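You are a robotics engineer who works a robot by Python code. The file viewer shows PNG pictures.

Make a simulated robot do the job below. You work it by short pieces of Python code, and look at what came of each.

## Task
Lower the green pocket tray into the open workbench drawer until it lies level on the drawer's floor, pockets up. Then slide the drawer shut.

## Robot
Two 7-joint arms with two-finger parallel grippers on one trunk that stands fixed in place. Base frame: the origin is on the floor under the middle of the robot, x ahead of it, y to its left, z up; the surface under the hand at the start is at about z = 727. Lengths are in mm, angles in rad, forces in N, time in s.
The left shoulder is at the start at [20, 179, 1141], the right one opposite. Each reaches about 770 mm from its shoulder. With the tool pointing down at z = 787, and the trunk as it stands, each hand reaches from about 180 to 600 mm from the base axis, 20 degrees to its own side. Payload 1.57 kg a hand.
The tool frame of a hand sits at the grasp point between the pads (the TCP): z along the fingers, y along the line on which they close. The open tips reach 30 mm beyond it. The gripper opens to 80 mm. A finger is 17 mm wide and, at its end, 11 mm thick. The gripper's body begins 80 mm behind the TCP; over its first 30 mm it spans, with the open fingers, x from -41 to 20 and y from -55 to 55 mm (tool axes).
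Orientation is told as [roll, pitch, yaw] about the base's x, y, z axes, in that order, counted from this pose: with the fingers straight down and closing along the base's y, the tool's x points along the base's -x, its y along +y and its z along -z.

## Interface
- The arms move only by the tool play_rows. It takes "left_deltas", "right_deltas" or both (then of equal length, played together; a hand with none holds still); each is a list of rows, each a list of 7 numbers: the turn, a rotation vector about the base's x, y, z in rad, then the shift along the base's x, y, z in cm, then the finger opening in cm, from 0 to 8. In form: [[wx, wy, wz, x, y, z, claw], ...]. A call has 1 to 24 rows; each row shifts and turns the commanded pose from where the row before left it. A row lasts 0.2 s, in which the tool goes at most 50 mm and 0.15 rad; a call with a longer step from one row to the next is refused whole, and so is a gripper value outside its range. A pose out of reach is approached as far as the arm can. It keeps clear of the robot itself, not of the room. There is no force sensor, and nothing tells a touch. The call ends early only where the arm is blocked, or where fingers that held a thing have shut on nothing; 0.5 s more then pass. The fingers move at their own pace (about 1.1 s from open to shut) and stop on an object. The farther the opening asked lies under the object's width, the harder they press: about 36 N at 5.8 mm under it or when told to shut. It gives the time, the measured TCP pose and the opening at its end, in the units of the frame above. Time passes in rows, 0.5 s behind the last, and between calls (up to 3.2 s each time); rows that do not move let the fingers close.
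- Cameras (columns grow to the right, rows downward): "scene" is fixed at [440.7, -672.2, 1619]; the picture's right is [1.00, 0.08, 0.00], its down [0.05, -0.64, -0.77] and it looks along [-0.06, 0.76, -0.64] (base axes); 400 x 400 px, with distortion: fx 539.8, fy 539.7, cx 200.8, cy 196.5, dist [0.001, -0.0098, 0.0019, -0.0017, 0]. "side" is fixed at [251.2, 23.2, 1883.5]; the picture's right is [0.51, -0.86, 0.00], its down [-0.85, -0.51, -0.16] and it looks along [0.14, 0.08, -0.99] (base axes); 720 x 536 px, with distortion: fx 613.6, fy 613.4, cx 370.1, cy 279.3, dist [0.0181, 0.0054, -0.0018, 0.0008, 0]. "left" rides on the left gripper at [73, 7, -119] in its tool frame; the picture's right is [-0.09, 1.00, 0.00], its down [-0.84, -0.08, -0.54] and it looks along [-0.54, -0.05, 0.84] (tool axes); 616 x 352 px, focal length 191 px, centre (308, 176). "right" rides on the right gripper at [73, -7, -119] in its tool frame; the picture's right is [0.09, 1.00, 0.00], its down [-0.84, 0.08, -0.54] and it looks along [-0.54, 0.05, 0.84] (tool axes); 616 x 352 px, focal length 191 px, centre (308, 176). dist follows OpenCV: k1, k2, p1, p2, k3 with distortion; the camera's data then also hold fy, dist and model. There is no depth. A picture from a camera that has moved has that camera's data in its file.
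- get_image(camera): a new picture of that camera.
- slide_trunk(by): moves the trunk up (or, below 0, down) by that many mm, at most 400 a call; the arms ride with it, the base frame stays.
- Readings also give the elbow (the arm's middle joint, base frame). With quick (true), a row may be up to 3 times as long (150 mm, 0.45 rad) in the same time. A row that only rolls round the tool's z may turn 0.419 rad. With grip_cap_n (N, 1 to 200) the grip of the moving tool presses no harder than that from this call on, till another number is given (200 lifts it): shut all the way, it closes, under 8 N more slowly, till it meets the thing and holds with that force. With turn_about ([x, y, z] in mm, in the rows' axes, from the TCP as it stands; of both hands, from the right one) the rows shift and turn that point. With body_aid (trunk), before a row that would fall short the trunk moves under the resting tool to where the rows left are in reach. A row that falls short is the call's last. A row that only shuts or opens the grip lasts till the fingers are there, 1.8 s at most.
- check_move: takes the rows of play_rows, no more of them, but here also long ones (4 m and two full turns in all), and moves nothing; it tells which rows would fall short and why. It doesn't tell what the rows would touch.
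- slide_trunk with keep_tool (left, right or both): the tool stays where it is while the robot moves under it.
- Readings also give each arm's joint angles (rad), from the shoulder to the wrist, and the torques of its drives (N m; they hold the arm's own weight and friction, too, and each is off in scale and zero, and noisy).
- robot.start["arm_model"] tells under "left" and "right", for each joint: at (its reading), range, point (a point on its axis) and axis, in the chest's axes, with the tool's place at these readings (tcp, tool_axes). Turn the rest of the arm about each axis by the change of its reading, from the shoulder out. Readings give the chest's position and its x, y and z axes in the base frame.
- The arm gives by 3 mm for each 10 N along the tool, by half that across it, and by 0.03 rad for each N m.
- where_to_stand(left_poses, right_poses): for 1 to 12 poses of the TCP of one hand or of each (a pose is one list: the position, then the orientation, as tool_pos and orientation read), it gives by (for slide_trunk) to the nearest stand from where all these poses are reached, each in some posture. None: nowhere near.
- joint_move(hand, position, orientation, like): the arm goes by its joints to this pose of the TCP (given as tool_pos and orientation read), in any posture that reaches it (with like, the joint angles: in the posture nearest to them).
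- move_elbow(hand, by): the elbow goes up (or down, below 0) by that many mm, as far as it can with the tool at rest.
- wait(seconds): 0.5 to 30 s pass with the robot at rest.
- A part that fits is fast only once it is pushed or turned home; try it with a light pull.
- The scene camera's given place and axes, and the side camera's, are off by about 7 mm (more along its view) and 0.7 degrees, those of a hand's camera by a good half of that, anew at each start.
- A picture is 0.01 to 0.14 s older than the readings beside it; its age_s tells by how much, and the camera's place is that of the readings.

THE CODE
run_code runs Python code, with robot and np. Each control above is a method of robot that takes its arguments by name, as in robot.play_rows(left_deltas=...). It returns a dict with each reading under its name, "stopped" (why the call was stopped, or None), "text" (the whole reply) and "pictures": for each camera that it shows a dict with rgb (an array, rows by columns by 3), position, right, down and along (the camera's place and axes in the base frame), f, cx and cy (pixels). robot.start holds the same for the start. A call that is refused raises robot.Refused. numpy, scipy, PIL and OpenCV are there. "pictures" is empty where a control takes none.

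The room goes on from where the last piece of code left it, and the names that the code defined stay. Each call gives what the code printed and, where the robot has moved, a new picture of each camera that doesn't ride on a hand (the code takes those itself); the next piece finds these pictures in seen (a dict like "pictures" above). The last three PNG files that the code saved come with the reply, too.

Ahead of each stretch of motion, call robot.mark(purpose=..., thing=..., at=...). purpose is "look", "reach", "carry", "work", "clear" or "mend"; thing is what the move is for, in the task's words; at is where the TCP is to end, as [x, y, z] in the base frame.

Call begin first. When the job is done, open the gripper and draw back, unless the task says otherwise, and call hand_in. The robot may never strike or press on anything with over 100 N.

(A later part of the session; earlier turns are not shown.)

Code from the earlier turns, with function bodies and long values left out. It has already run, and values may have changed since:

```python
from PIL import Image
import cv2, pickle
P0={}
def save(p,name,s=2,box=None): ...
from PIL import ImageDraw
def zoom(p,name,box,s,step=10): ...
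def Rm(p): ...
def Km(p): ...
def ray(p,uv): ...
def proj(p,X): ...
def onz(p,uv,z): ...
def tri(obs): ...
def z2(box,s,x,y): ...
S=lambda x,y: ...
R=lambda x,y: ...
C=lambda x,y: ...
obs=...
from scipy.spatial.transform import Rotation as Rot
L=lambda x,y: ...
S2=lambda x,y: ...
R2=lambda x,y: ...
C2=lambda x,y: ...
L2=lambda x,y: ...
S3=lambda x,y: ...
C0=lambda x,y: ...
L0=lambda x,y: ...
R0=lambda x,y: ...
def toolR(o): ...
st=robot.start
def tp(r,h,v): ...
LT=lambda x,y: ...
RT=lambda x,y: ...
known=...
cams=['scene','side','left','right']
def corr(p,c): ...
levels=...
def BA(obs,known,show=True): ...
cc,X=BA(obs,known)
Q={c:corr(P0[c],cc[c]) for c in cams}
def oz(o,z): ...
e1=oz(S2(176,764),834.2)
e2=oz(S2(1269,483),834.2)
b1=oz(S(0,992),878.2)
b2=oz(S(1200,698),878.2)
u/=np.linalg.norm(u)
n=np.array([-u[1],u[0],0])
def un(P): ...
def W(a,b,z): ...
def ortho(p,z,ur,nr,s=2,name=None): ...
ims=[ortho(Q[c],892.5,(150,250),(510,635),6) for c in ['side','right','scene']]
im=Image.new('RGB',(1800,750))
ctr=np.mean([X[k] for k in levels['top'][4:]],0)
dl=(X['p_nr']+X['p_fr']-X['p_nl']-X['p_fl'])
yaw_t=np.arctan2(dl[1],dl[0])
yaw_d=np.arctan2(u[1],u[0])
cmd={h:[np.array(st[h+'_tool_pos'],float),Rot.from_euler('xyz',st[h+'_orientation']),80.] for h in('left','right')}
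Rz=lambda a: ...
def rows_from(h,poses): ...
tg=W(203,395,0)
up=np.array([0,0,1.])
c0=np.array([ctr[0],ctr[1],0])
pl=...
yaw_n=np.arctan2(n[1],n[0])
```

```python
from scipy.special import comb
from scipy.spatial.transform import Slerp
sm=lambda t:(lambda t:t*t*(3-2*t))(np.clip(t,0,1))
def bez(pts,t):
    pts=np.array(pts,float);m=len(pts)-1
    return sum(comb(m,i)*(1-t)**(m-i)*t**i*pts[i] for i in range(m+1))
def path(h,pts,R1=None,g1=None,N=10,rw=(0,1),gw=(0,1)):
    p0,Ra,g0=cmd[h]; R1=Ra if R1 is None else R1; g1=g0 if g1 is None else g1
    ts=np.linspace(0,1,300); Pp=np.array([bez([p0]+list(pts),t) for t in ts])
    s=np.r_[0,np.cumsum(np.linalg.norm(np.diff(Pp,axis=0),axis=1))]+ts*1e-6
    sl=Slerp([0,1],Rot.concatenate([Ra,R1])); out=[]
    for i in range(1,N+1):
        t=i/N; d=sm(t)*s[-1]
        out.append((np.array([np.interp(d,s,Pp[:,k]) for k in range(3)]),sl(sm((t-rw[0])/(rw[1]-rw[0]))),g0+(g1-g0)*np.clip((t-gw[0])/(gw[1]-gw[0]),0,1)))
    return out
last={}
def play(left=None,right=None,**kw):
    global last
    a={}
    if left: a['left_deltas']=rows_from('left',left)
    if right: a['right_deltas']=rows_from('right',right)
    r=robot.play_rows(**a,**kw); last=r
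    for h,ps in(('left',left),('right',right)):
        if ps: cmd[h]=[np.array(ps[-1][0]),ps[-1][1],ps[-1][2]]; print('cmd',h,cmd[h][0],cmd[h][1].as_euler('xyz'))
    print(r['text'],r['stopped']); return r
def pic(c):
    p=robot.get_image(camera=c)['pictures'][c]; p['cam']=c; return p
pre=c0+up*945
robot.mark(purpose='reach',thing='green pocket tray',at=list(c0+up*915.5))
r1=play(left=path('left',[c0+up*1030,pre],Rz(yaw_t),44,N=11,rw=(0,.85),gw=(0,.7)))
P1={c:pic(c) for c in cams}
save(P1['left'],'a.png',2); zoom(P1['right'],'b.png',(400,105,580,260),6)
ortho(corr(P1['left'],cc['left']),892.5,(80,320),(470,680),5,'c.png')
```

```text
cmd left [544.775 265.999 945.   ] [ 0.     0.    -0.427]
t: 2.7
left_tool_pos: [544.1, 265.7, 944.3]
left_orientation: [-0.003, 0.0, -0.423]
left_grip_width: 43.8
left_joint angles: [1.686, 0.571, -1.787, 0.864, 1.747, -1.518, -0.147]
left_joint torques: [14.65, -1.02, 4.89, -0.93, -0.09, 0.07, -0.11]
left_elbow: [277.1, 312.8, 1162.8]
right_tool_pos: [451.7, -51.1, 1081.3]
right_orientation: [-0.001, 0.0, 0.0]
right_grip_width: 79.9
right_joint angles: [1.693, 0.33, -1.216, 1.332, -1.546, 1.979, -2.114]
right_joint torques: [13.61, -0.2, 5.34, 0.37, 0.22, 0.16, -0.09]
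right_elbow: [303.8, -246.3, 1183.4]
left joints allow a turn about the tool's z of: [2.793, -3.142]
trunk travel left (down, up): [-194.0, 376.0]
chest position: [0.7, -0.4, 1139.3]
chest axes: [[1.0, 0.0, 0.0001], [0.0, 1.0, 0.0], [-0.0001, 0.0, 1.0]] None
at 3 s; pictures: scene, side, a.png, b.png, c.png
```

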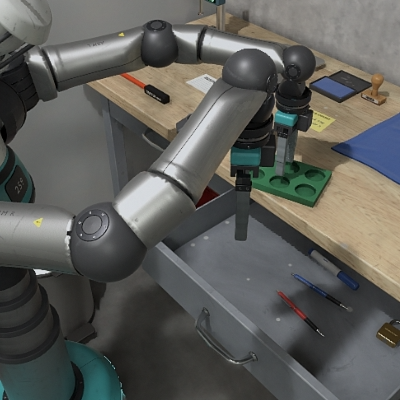

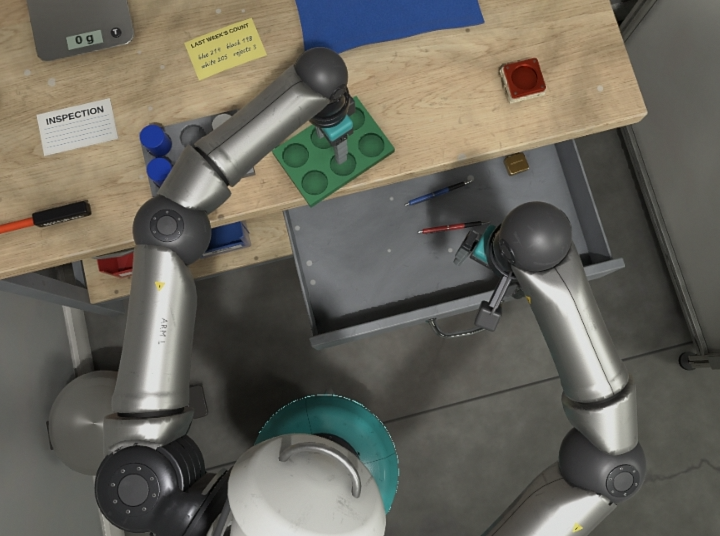

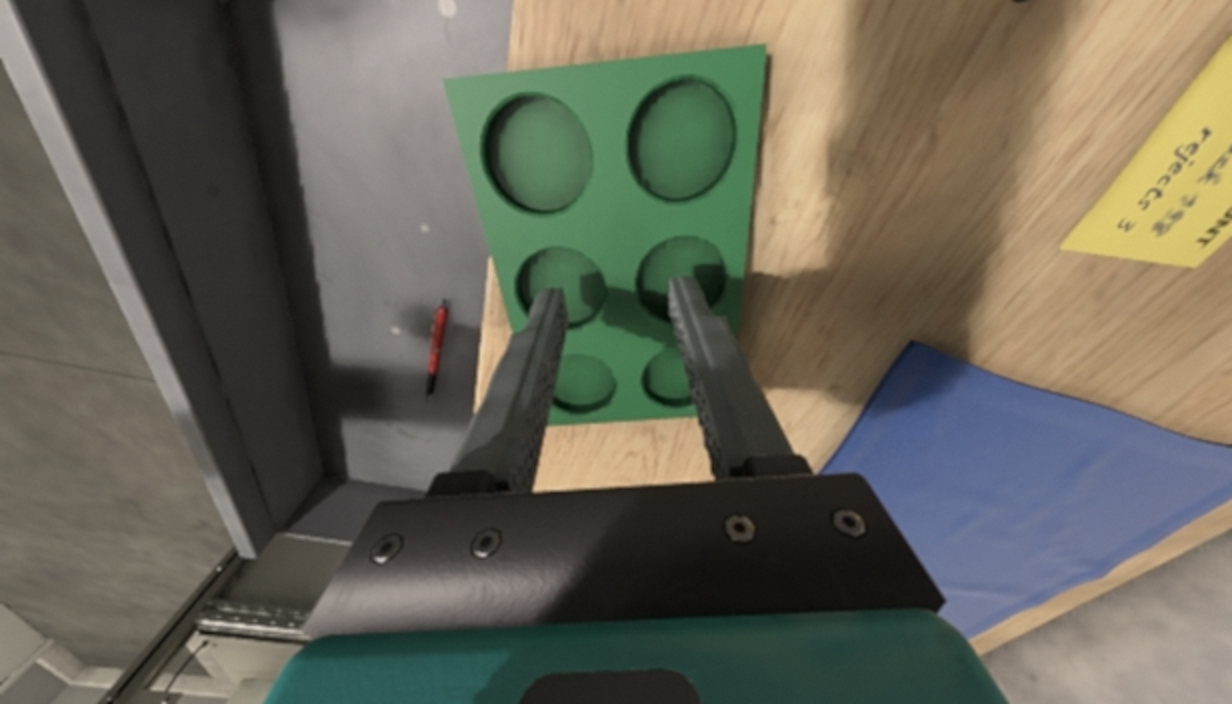

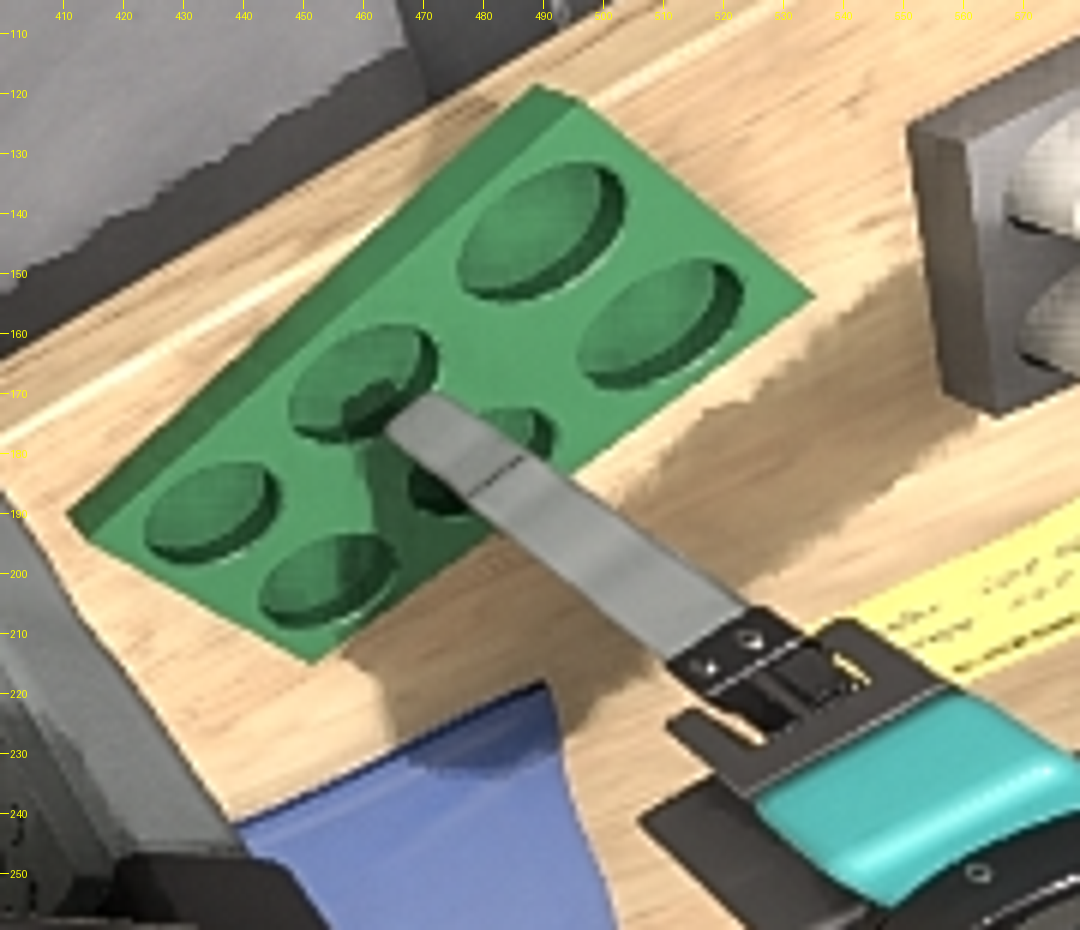

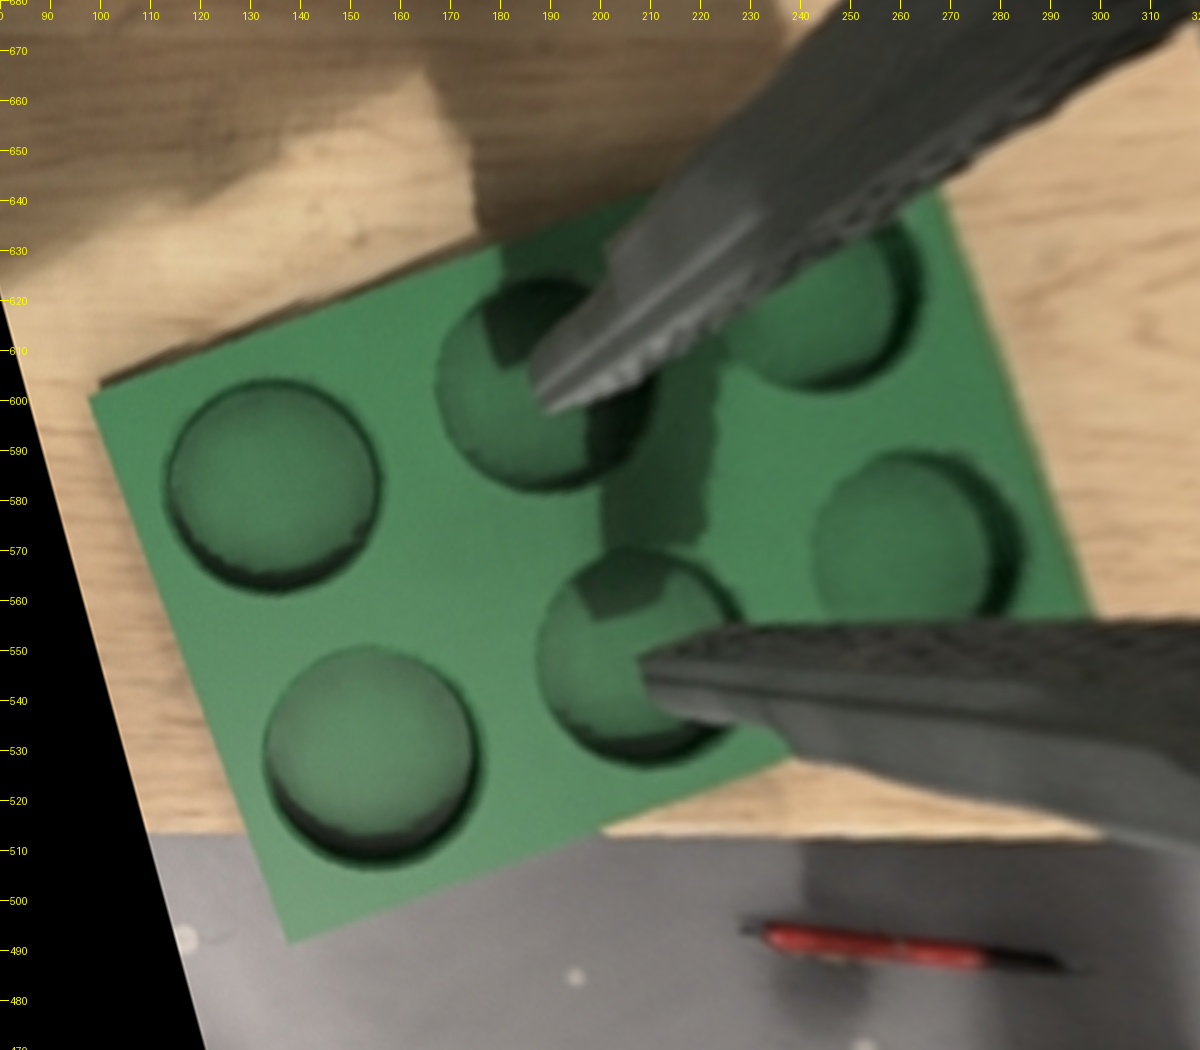

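```python
Q1={c:corr(P1[c],cc[c]) for c in cams}
print(P1['left']['position'],P1['right']['position'])
# left hand camera vs tray
def from_ortho(x,y): return tuple(proj(Q1['left'],W(80+x/5,680-y/5,892.5))[0])
o1={'A near-left':from_ortho(289,945),'B far-left':from_ortho(88,396),'p_nl':from_ortho(373,758),'p_fl':from_ortho(273,486),'p_nm':from_ortho(645,657),'p_fm':from_ortho(546,384),'p_nr':from_ortho(918,557)}
o1['s4']=z2((0,0),2,424,228); o1['s6']=z2((0,0),2,396,331); o1['y1']=z2((0,0),2,1059,249); o1['y2']=z2((0,0),2,1195,268); o1['cloth']=z2((0,0),2,912,342)
for k in o1: print(k,proj(Q1['left'],X[k])[0]-o1[k])
obs2={k:list(v) for k,v in obs.items()}
for k in o1: obs2[k].append((P1['left'],o1[k]))
tipR=z2((400,105),6,407,408)
for yy in (-28,-30,-33): print('tip right cam',yy,proj(Q['right'],tp(r1,'left',[0,yy,30]))[0]-tipR)
cc2,X2=BA(obs2,known+[((P0['right'],tipR),tp(r1,'left',[0,-30,30]),1.)])
zoom(P1['scene'],'a.png',(250,120,340,215),10); zoom(P1['side'],'b.png',(300,110,390,190),10); zoom(P1['left'],'c.png',(240,110,380,200),9)
```

```text
[ 480.3  303.9 1063.8] [ 379.4  -57.3 1202.6]
A near-left [-2.063 -0.546]
B far-left [-3.229 -2.502]
p_nl [-3.401 -1.447]
p_fl [-3.235 -1.99 ]
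p_nm [-2.815 -1.194]
p_fm [-3.041 -1.673]
p_nr [-2.04 -1.02]
s4 [-0.829 -0.098]
s6 [-1.166 -0.422]
y1 [-2.686 -2.006]
y2 [-2.103 -2.426]
cloth [-2.177 -2.705]
tip right cam -28 [1.634 2.208]
tip right cam -30 [0.903 1.732]
tip right cam -33 [-0.198  1.014]
scene [-0.458  0.616  6.043] [ 0.352 -0.201 -0.256]
side [-1.998  4.346 -4.334] [ 0.155 -0.4   -0.157]
left [-1.683  1.215  1.551] [ 0.582 -0.403  0.057]
right [-0.788 -1.055  3.975] [0.195 0.01  0.164]
A near-left [444.8 250.3 893.2] [0.4, 0.2, 0.4, 0.2]
B far-left [492.7 355.6 893.2] [0.2, 0.4, 0.3, 0.2]
C far-right [650.5 284.  893.3] [0.3, 0.2, 0.4, 0.6]
D near-right [602.2 178.8 893.3] [0.3, 0.4, 0.4]
Db [602.9 178.4 879.1] [0.5, 0.3, 0.3]
Ab [444.6 250.1 879.2] [0.1, 0.1]
p_nl [482.4 264.6 892.9] [0.1, 0.3, 0.3, 0.3]
p_nm [535.  240.8 892.9] [0.1, 0.3, 0.0, 0.2]
p_nr [587.9 216.7 893. ] [0.1, 0.1, 0.1, 0.1]
p_fl [506.2 317.1 893.1] [0.1, 0.1, 0.5, 0.1]
p_fm [559.  293.2 893. ] [0.2, 0.0, 0.3, 0.5, 0.2]
p_fr [611.8 269.1 893.2] [0.1, 0.1, 0.4, 0.5]
s1 [426.6 286.5 724.2] [0.1, 0.1, 0.2]
s2 [379.3 230.3 724.1] [0.1, 0.1, 0.2]
s3 [350.9 204.8 724.1] [0.1, 0.1, 0.3]
s4 [479.5 110.5 724.2] [0.0, 0.1, 0.2, 0.4, 0.2]
s5 [571.1 158.6 724.2] [0.1, 0.1, 0.1]
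s6 [540.7   9.3 724.1] [0.2, 0.1, 0.1, 0.1, 0.3]
s7 [686.9  46.1 724.1] [0.1, 0.3, 0.1]
cloth [660.8 391.  881.3] [0.3, 0.5, 0.1, 0.3, 0.4]
y1 [641.2 461.7 879.1] [0.2, 0.7, 1.8, 0.3, 0.1]
y2 [686.6 522.3 879.4] [0.3, 0.1, 0.8, 0.1]
knot [354.  371.8 879.1] [0.4, 0.2, 0.1]
frontR [ 643.7 -265.6  832.6] [0.3, 0.7, 0.4]
hL [396.7 -23.6 775. ] [0.1, 0.1, 0.0]
hR [ 488.6 -114.1  775.9] [0.3, 0.2]
redL [539.3  79.9 729.2] [0.3, 0.2, 0.3, 0.3]
blueL [572.5 129.5 728.8] [0.4, 0.8, 0.2]
left [1.194 0.527]
left [ 0.575 -1.347]
left [0.195 0.981]
left [ 0.325 -0.495]
right [-0.631  0.438]
right [ 0.013 -2.176]
right [-0.282 -0.613]
right [-1.269 -2.263]
scene [-0.87  -1.401]
side [-1.925 -0.563]
right [0.907 0.57 ]
at 3 s; pictures: a.png, b.png, c.png
```

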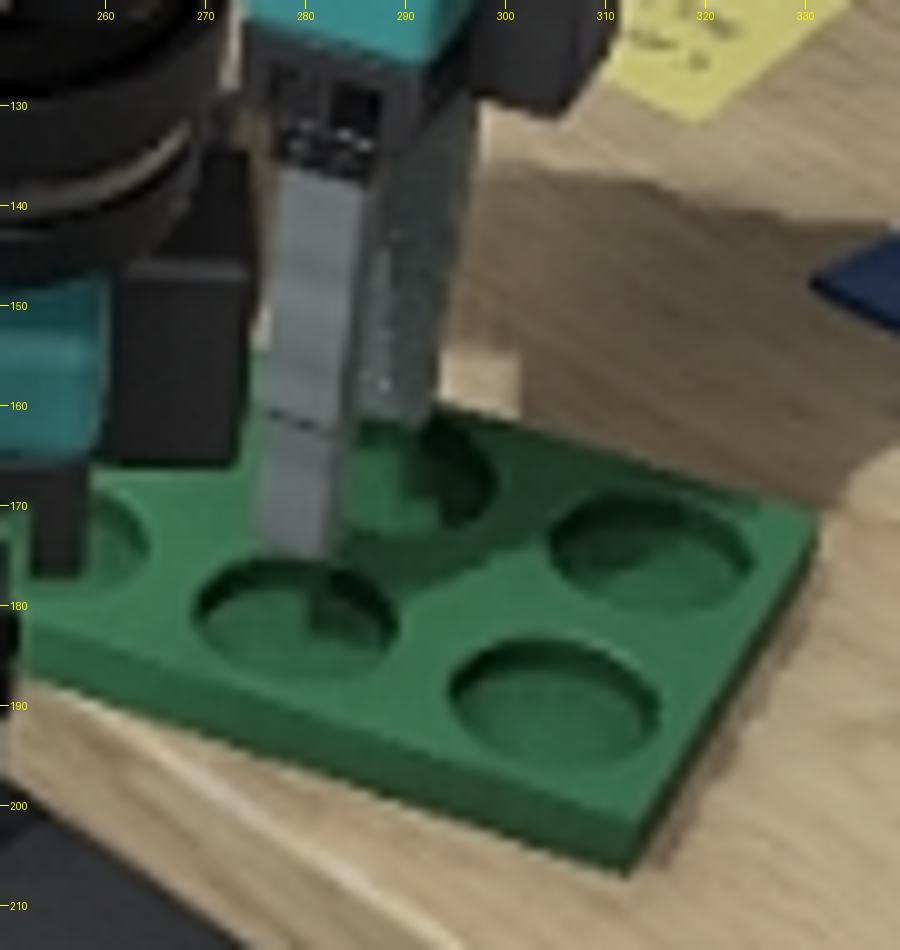

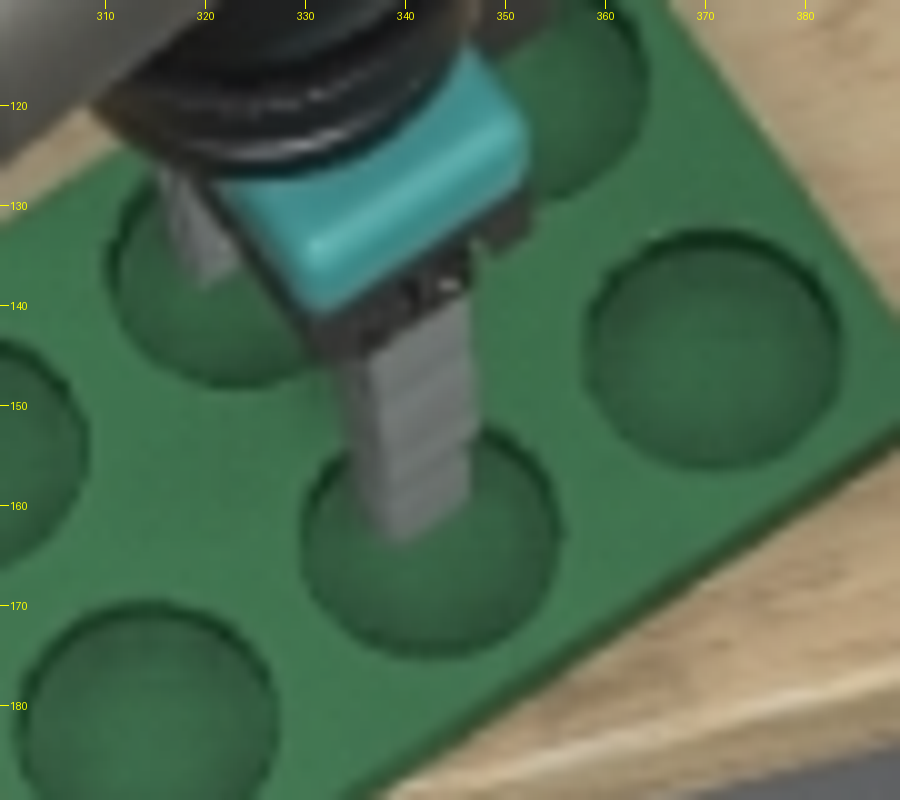

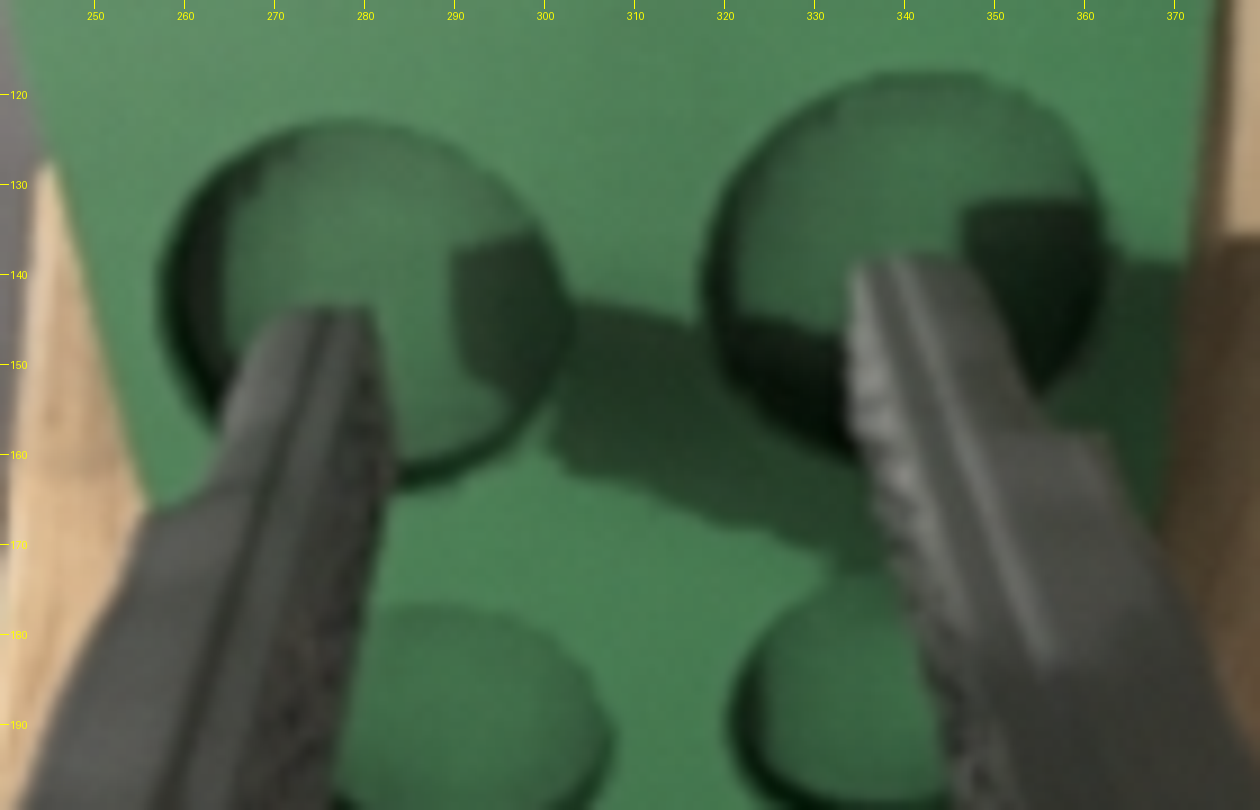

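```python
cc,X=cc2,X2; obs=obs2
Q={c:corr(P0[c],cc[c]) for c in cams}
g=cmd['left'][0]+np.array([2.6,0.9,-28.9])
robot.mark(purpose='reach',thing='green pocket tray',at=list(g))
ps=path('left',[g+up*15,g],N=5)
ps+=[(g,ps[-1][1],44),(g,ps[-1][1],0)]
r2=play(left=ps)
P2={c:pic(c) for c in cams}
save(P2['left'],'a.png',2); zoom(P2['right'],'b.png',(400,105,580,260),6)
```

```text
cmd left [547.375 266.899 916.1  ] [ 0.     0.    -0.427]
t: 4.7
left_tool_pos: [548.4, 266.9, 916.8]
left_orientation: [-0.001, 0.0, -0.425]
left_grip_width: 14.8
left_joint angles: [1.627, 0.557, -1.78, 0.829, 1.73, -1.471, -0.166]
left_joint torques: [15.18, -0.68, 4.55, -1.05, -0.01, -0.06, -0.15]
left_elbow: [282.2, 312.3, 1147.9]
right_tool_pos: [451.8, -51.1, 1081.3]
right_orientation: [-0.001, 0.0, 0.0]
right_grip_width: 79.9
right_joint angles: [1.693, 0.33, -1.216, 1.332, -1.546, 1.979, -2.114]
right_joint torques: [14.0, -0.4, 5.73, 0.32, 0.24, 0.16, -0.22]
right_elbow: [303.8, -246.3, 1183.4]
left joints allow a turn about the tool's z of: [2.793, -3.142]
trunk travel left (down, up): [-194.0, 376.0]
chest position: [0.8, -0.4, 1139.3]
chest axes: [[1.0, 0.0, 0.0], [0.0, 1.0, 0.0], [0.0, 0.0, 1.0]] None
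at 5 s; pictures: scene, side, a.png, b.png
```

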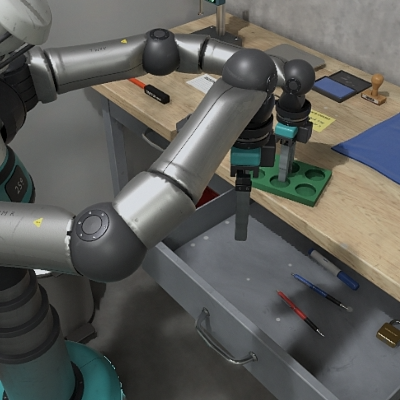

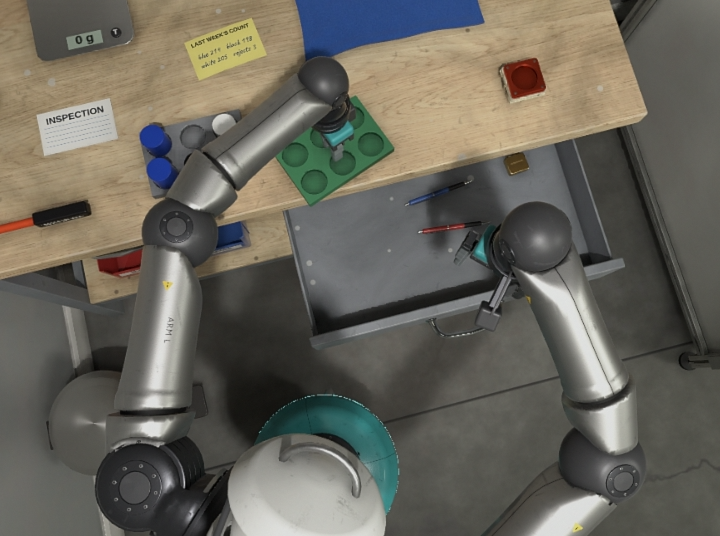

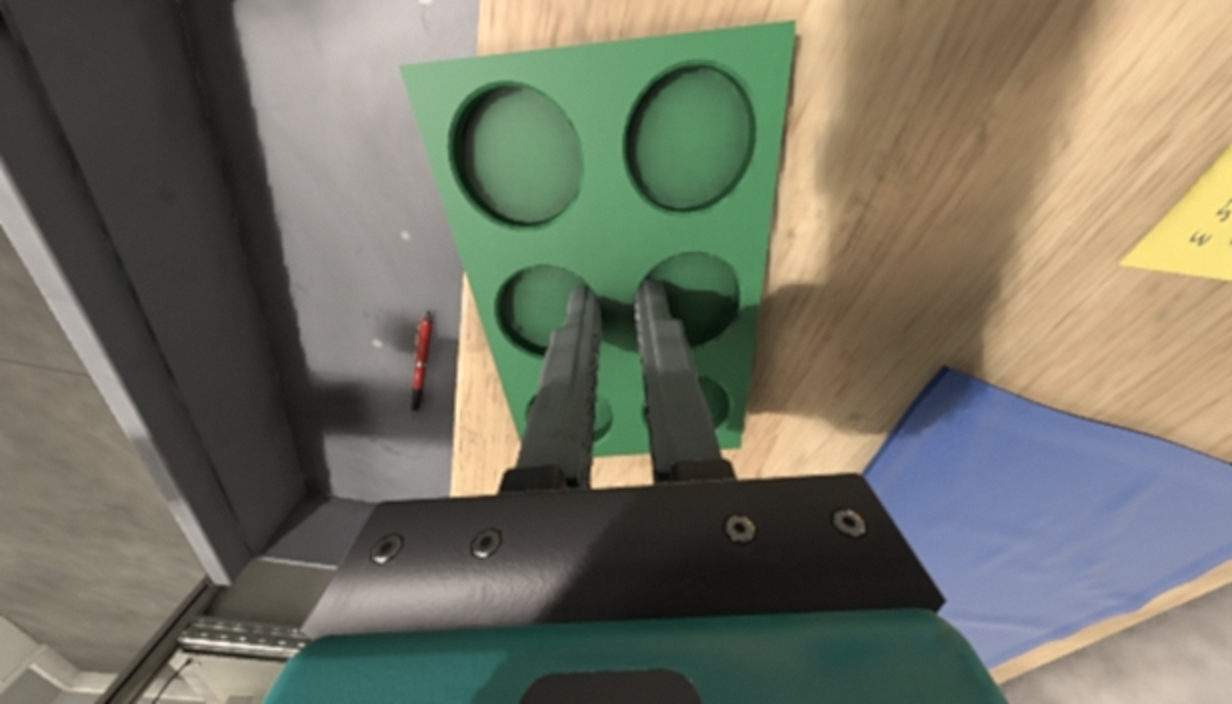

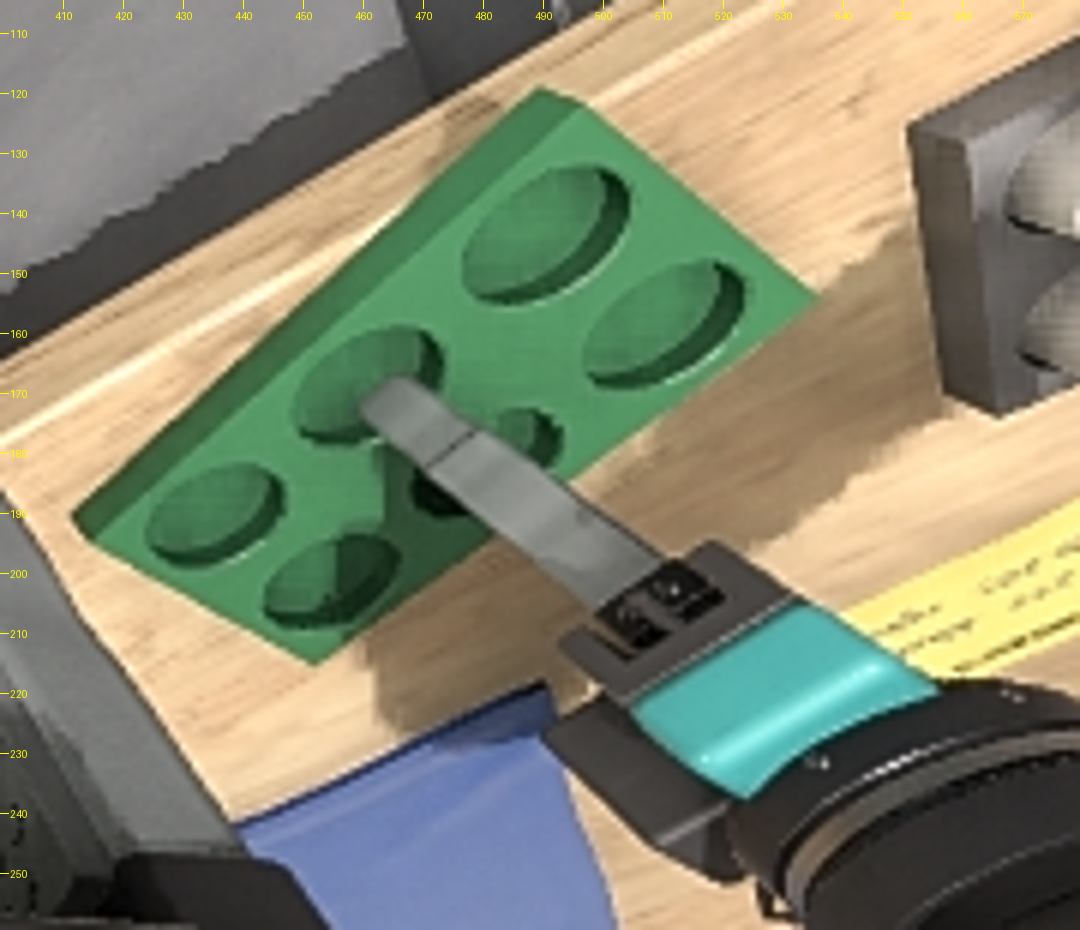

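```python
e1=oz(S2(176,764),832.6); e2=oz(S2(1269,483),832.6); b1=oz(S(0,992),879.1); b2=oz(S(1200,698),879.1)
print(np.degrees(np.arctan2(*(e2-e1)[1::-1])),np.degrees(np.arctan2(*(b2-b1)[1::-1])),un(e1),un(e2),un(b1),un(b2),un(X['redL']),un(X['s2']))
tg=W(205,398,0); zplace=g[2]-(879.1-724.15)
robot.mark(purpose='carry',thing='green pocket tray',at=list(tg+up*zplace))
r3=play(left=path('left',[g+up*25],N=4))
P3={c:pic(c) for c in cams}
save(P3['left'],'a.png',2); zoom(P3['right'],'b.png',(400,105,580,260),6)
```

```text
-44.825180599300815 -44.90567643092581 [ 82.2 280.5 832.6] [644.  280.9 832.6] [ 54.5 509.9 879.1] [317.3 509.8 879.1] [325.9 437.1 729.2] [106.3 430.8 724.1]
cmd left [547.375 266.899 941.1  ] [ 0.     0.    -0.427]
t: 5.8
left_tool_pos: [547.7, 268.4, 941.1]
left_orientation: [-0.001, 0.0, -0.423]
left_grip_width: 14.6
left_joint angles: [1.667, 0.56, -1.765, 0.831, 1.73, -1.522, -0.166]
left_joint torques: [16.54, -1.28, 5.43, -0.97, -0.09, -0.01, -0.11]
left_elbow: [281.0, 311.9, 1162.6]
right_tool_pos: [451.9, -51.0, 1081.2]
right_orientation: [-0.001, 0.0, 0.0]
right_grip_width: 79.9
right_joint angles: [1.693, 0.33, -1.216, 1.332, -1.546, 1.979, -2.114]
right_joint torques: [14.11, -0.83, 5.83, 0.08, 0.25, 0.15, -0.03]
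right_elbow: [303.8, -246.3, 1183.4]
left joints allow a turn about the tool's z of: [2.793, -3.142]
trunk travel left (down, up): [-194.0, 376.0]
chest position: [0.9, -0.4, 1139.3]
chest axes: [[1.0, 0.0, -0.0001], [0.0, 1.0, 0.0], [0.0001, 0.0, 1.0]] None
at 6 s; pictures: scene, side, a.png, b.png
```

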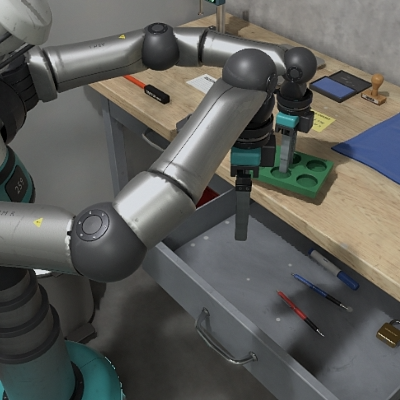

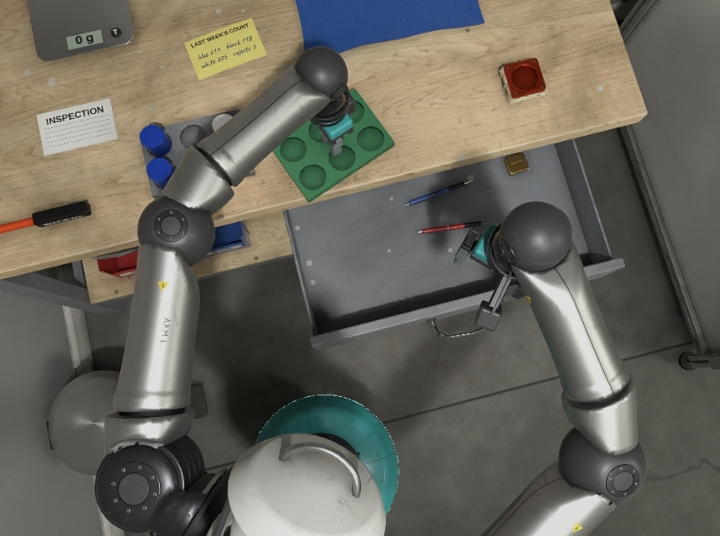

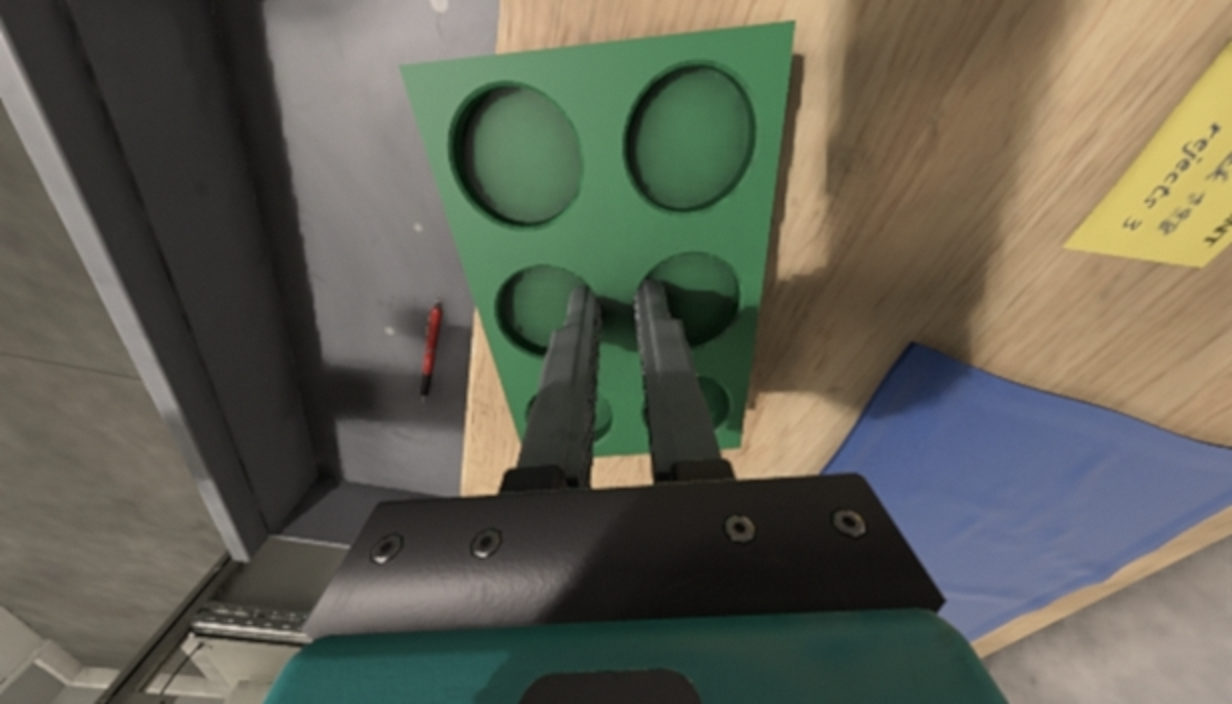

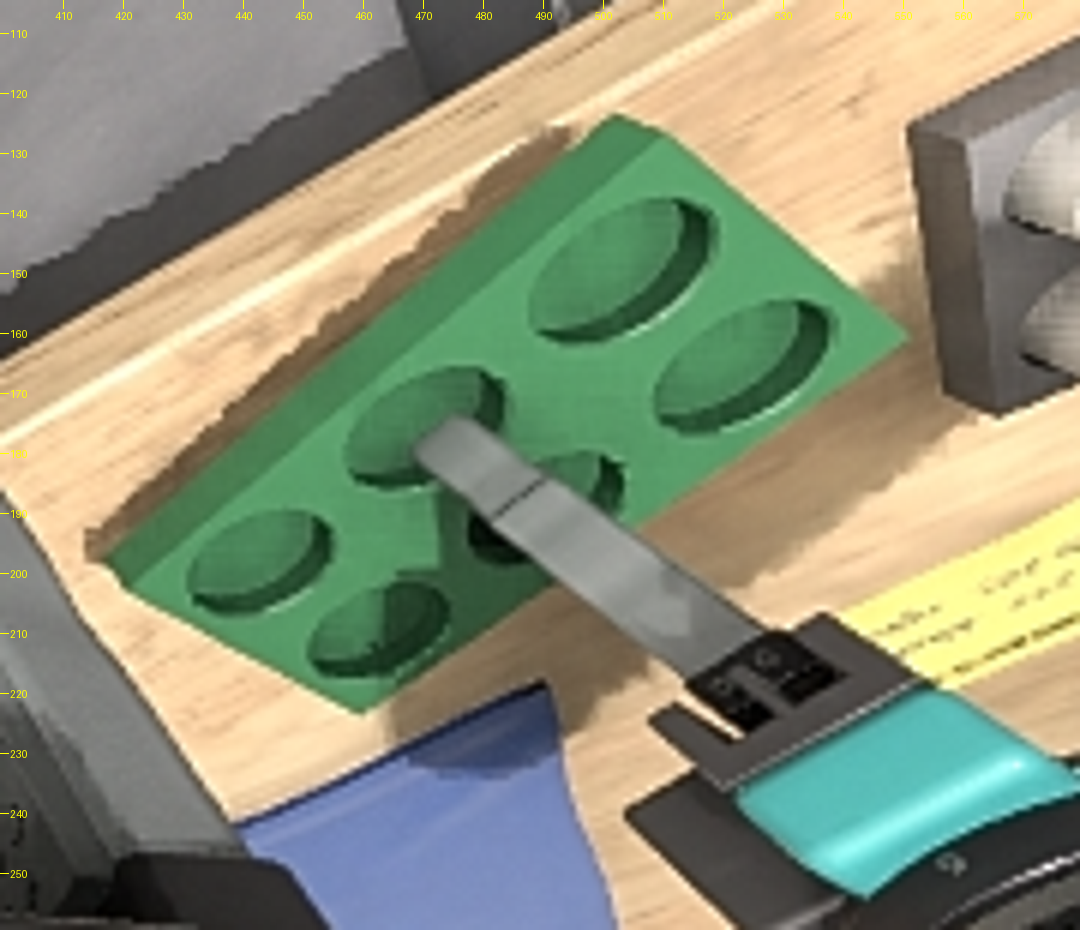

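```python
def poly(h,pts,rad,R1=None,g1=None,N=10,rw=(0,1),gw=(0,1),prof=sm):
    p0,Ra,g0=cmd[h]; R1=Ra if R1 is None else R1; g1=g0 if g1 is None else g1
    pts=[p0]+[np.array(p,float) for p in pts]; Pp=[pts[0]]
    for i in range(1,len(pts)-1):
        a,b,c=pts[i-1:i+2]; r=rad[i-1]; r=(r,r) if np.isscalar(r) else r
        A=b+(a-b)/np.linalg.norm(a-b)*r[0]; B=b+(c-b)/np.linalg.norm(c-b)*r[1]
        Pp+=[bez([A,b,B],t) for t in np.linspace(0,1,40)]
    Pp=np.array(Pp+[pts[-1]]); s=np.r_[0,np.cumsum(np.linalg.norm(np.diff(Pp,axis=0),axis=1)+1e-9)]
    sl=Slerp([0,1],Rot.concatenate([Ra,R1])); out=[]
    for i in range(1,N+1):
        t=i/N; d=prof(t)*s[-1]
        out.append((np.array([np.interp(d,s,Pp[:,k]) for k in range(3)]),sl(sm((t-rw[0])/(rw[1]-rw[0]))),g0+(g1-g0)*np.clip((t-gw[0])/(gw[1]-gw[0]),0,1)))
    return out
ps=poly('left',[tg+up*943,tg+up*(zplace+18)],[(65,70)],Rz(yaw_d),N=18,rw=(0,.55))
for p,Rr,_ in ps:
    cs=np.array([un(p+Rr.apply([a,b,-37])) for a in(-87,87) for b in(-58,58)]); print(cs.min(0),cs.max(0))
ck=robot.check_move(left_deltas=rows_from('left',ps))['text']; print(ck)
if 'every row' in ck:
    r4=play(left=ps)
    P4={c:pic(c) for c in cams}
    save(P4['left'],'a.png',2); save(P4['right'],'b.png',2)
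```

```text
[ 98.2 488.5 904.1] [301.2 656.6 904.1]
[ 99.2 482.2 904.2] [300.7 646.8 904.2]
[100.8 472.3 904.4] [299.9 631.6 904.4]
[103.  459.3 904.5] [298.7 611.7 904.5]
[105.7 443.6 904.7] [297.2 588.1 904.7]
[108.7 425.4 905. ] [295.5 561.7 905. ]
[111.8 405.1 905.2] [293.9 533.6 905.2]
[114.7 383.  903.7] [292.5 504.9 903.7]
[116.9 361.3 893.5] [291.8 478.8 893.5]
[117.8 346.4 872.9] [291.8 462.4 872.9]
[118.  340.6 848.2] [292.  456.6 848.2]
[118. 340. 824.] [292. 456. 824.]
[118.  340.  801.7] [292.  456.  801.7]
[118. 340. 782.] [292. 456. 782.]
[118.  340.  765.5] [292.  456.  765.5]
[118. 340. 753.] [292. 456. 753.]
[118. 340. 745.] [292. 456. 745.]
[118.  340.  742.2] [292.  456.  742.2]
every row is in reach
cmd left [426.075 137.437 779.15 ] [ 0.     0.    -0.783]
t: 9.8
left_tool_pos: [426.2, 136.8, 778.8]
left_orientation: [-0.002, 0.003, -0.782]
left_grip_width: 14.6
left_joint angles: [1.449, 0.616, -1.922, 1.566, 1.464, -1.152, 0.209]
left_joint torques: [13.25, -0.11, 6.33, 0.3, -0.16, 0.14, -0.04]
left_elbow: [272.2, 324.3, 1101.8]
right_tool_pos: [451.9, -51.1, 1081.1]
right_orientation: [-0.001, 0.0, 0.0]
right_grip_width: 79.9
right_joint angles: [1.689, 0.332, -1.218, 1.337, -1.548, 1.976, -2.112]
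right_joint torques: [14.14, -0.02, 5.64, 0.53, 0.21, 0.13, -0.03]
right_elbow: [298.9, -248.7, 1185.9]
left joints allow a turn about the tool's z of: [3.142, -2.793]
trunk travel left (down, up): [-194.0, 376.0]
chest position: [0.8, 0.5, 1142.0]
chest axes: [[1.0, 0.0, -0.0001], [0.0, 1.0, 0.0], [0.0001, 0.0, 1.0]] None
at 10 s; pictures: scene, side, a.png, b.png
```

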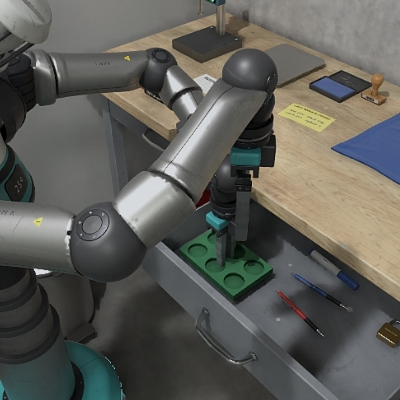

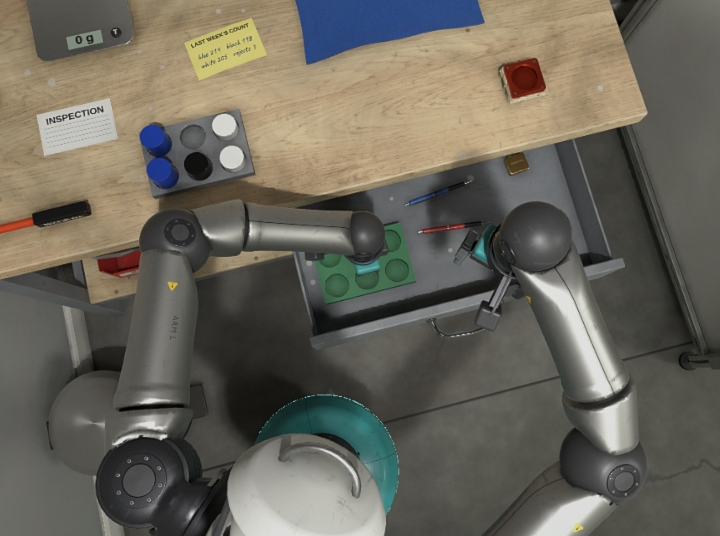

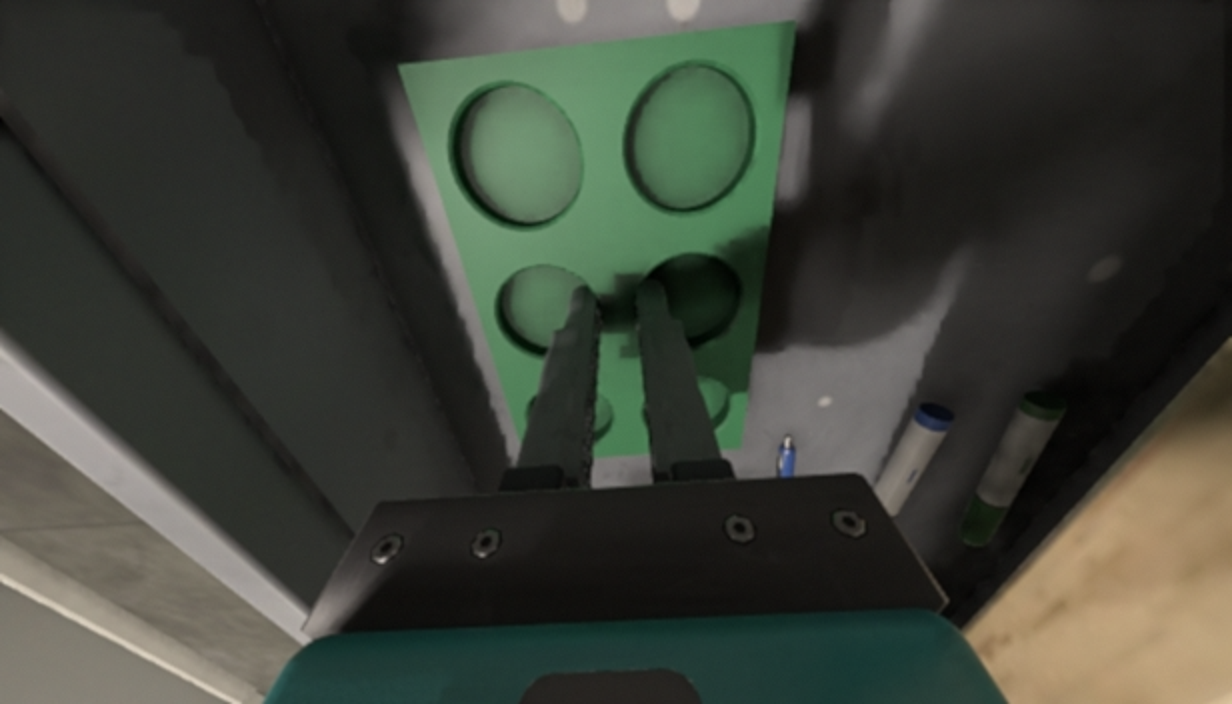

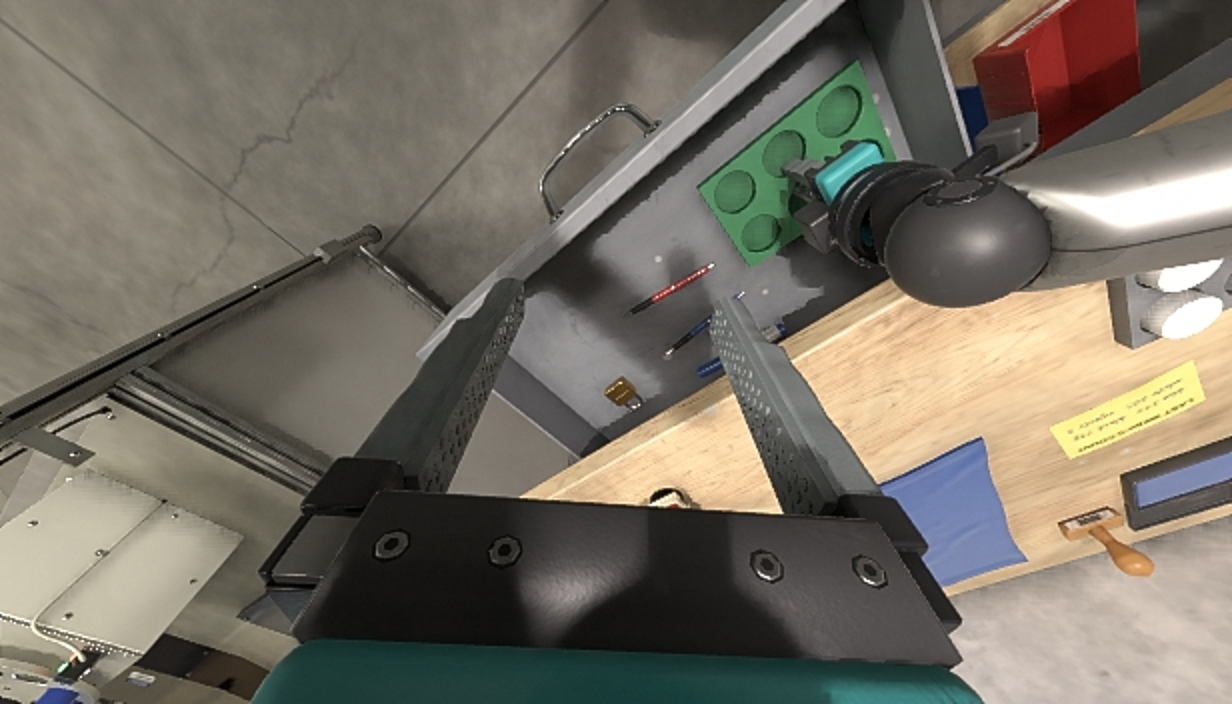

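```python
Q4={c:corr(P4[c],cc[c]) for c in cams}
ims=[ortho(Q4[c],756,(90,330),(310,490),3.5) for c in ['side','right','scene','left']]
im=Image.new('RGB',(1680,1260)); [im.paste(i,(840*(k%2),630*(k//2))) for k,i in enumerate(ims)]; im.save('a.png')
for k,uv in (('s2',(683,5)),('s3',(571,8)),('s5',(825,402)),('blueL',(788,435))):
    uv=z2((0,0),2,*uv); print(k,proj(Q4['left'],X[k])[0]-uv, tri([(Q4['left'],uv)]+[(corr(p,cc[p['cam']]),w) for p,w in obs[k]]),X[k])
```

```text
s2 [ 1.796 -2.584] (array([379.224, 229.584, 724.631]), [array([ 1.1, -1.7]), array([0.4, 0.2]), array([-0.2, -0.1]), array([ 0.1, -0.1])]) [379.253 230.338 724.111]
s3 [ 1.919 -1.783] (array([350.821, 203.916, 725.444]), [array([ 0.8, -0.9]), array([0.3, 0.2]), array([-0.1, -0.2]), array([ 0.2, -0.2])]) [350.92  204.85  724.149]
s5 [-0.188 -0.303] (array([571.039, 158.493, 724.605]), [array([-0.2, -0. ]), array([0. , 0.1]), array([0.1, 0.1]), array([0.1, 0. ])]) [571.131 158.646 724.172]
blueL [0.238 0.   ] (array([572.707, 129.526, 728.991]), [array([0.4, 0.2]), array([ 0.2, -0.5]), array([-0.2, -0.6]), array([ 0.1, -0.2])]) [572.51  129.538 728.834]
at 10 s; pictures: a.png
```

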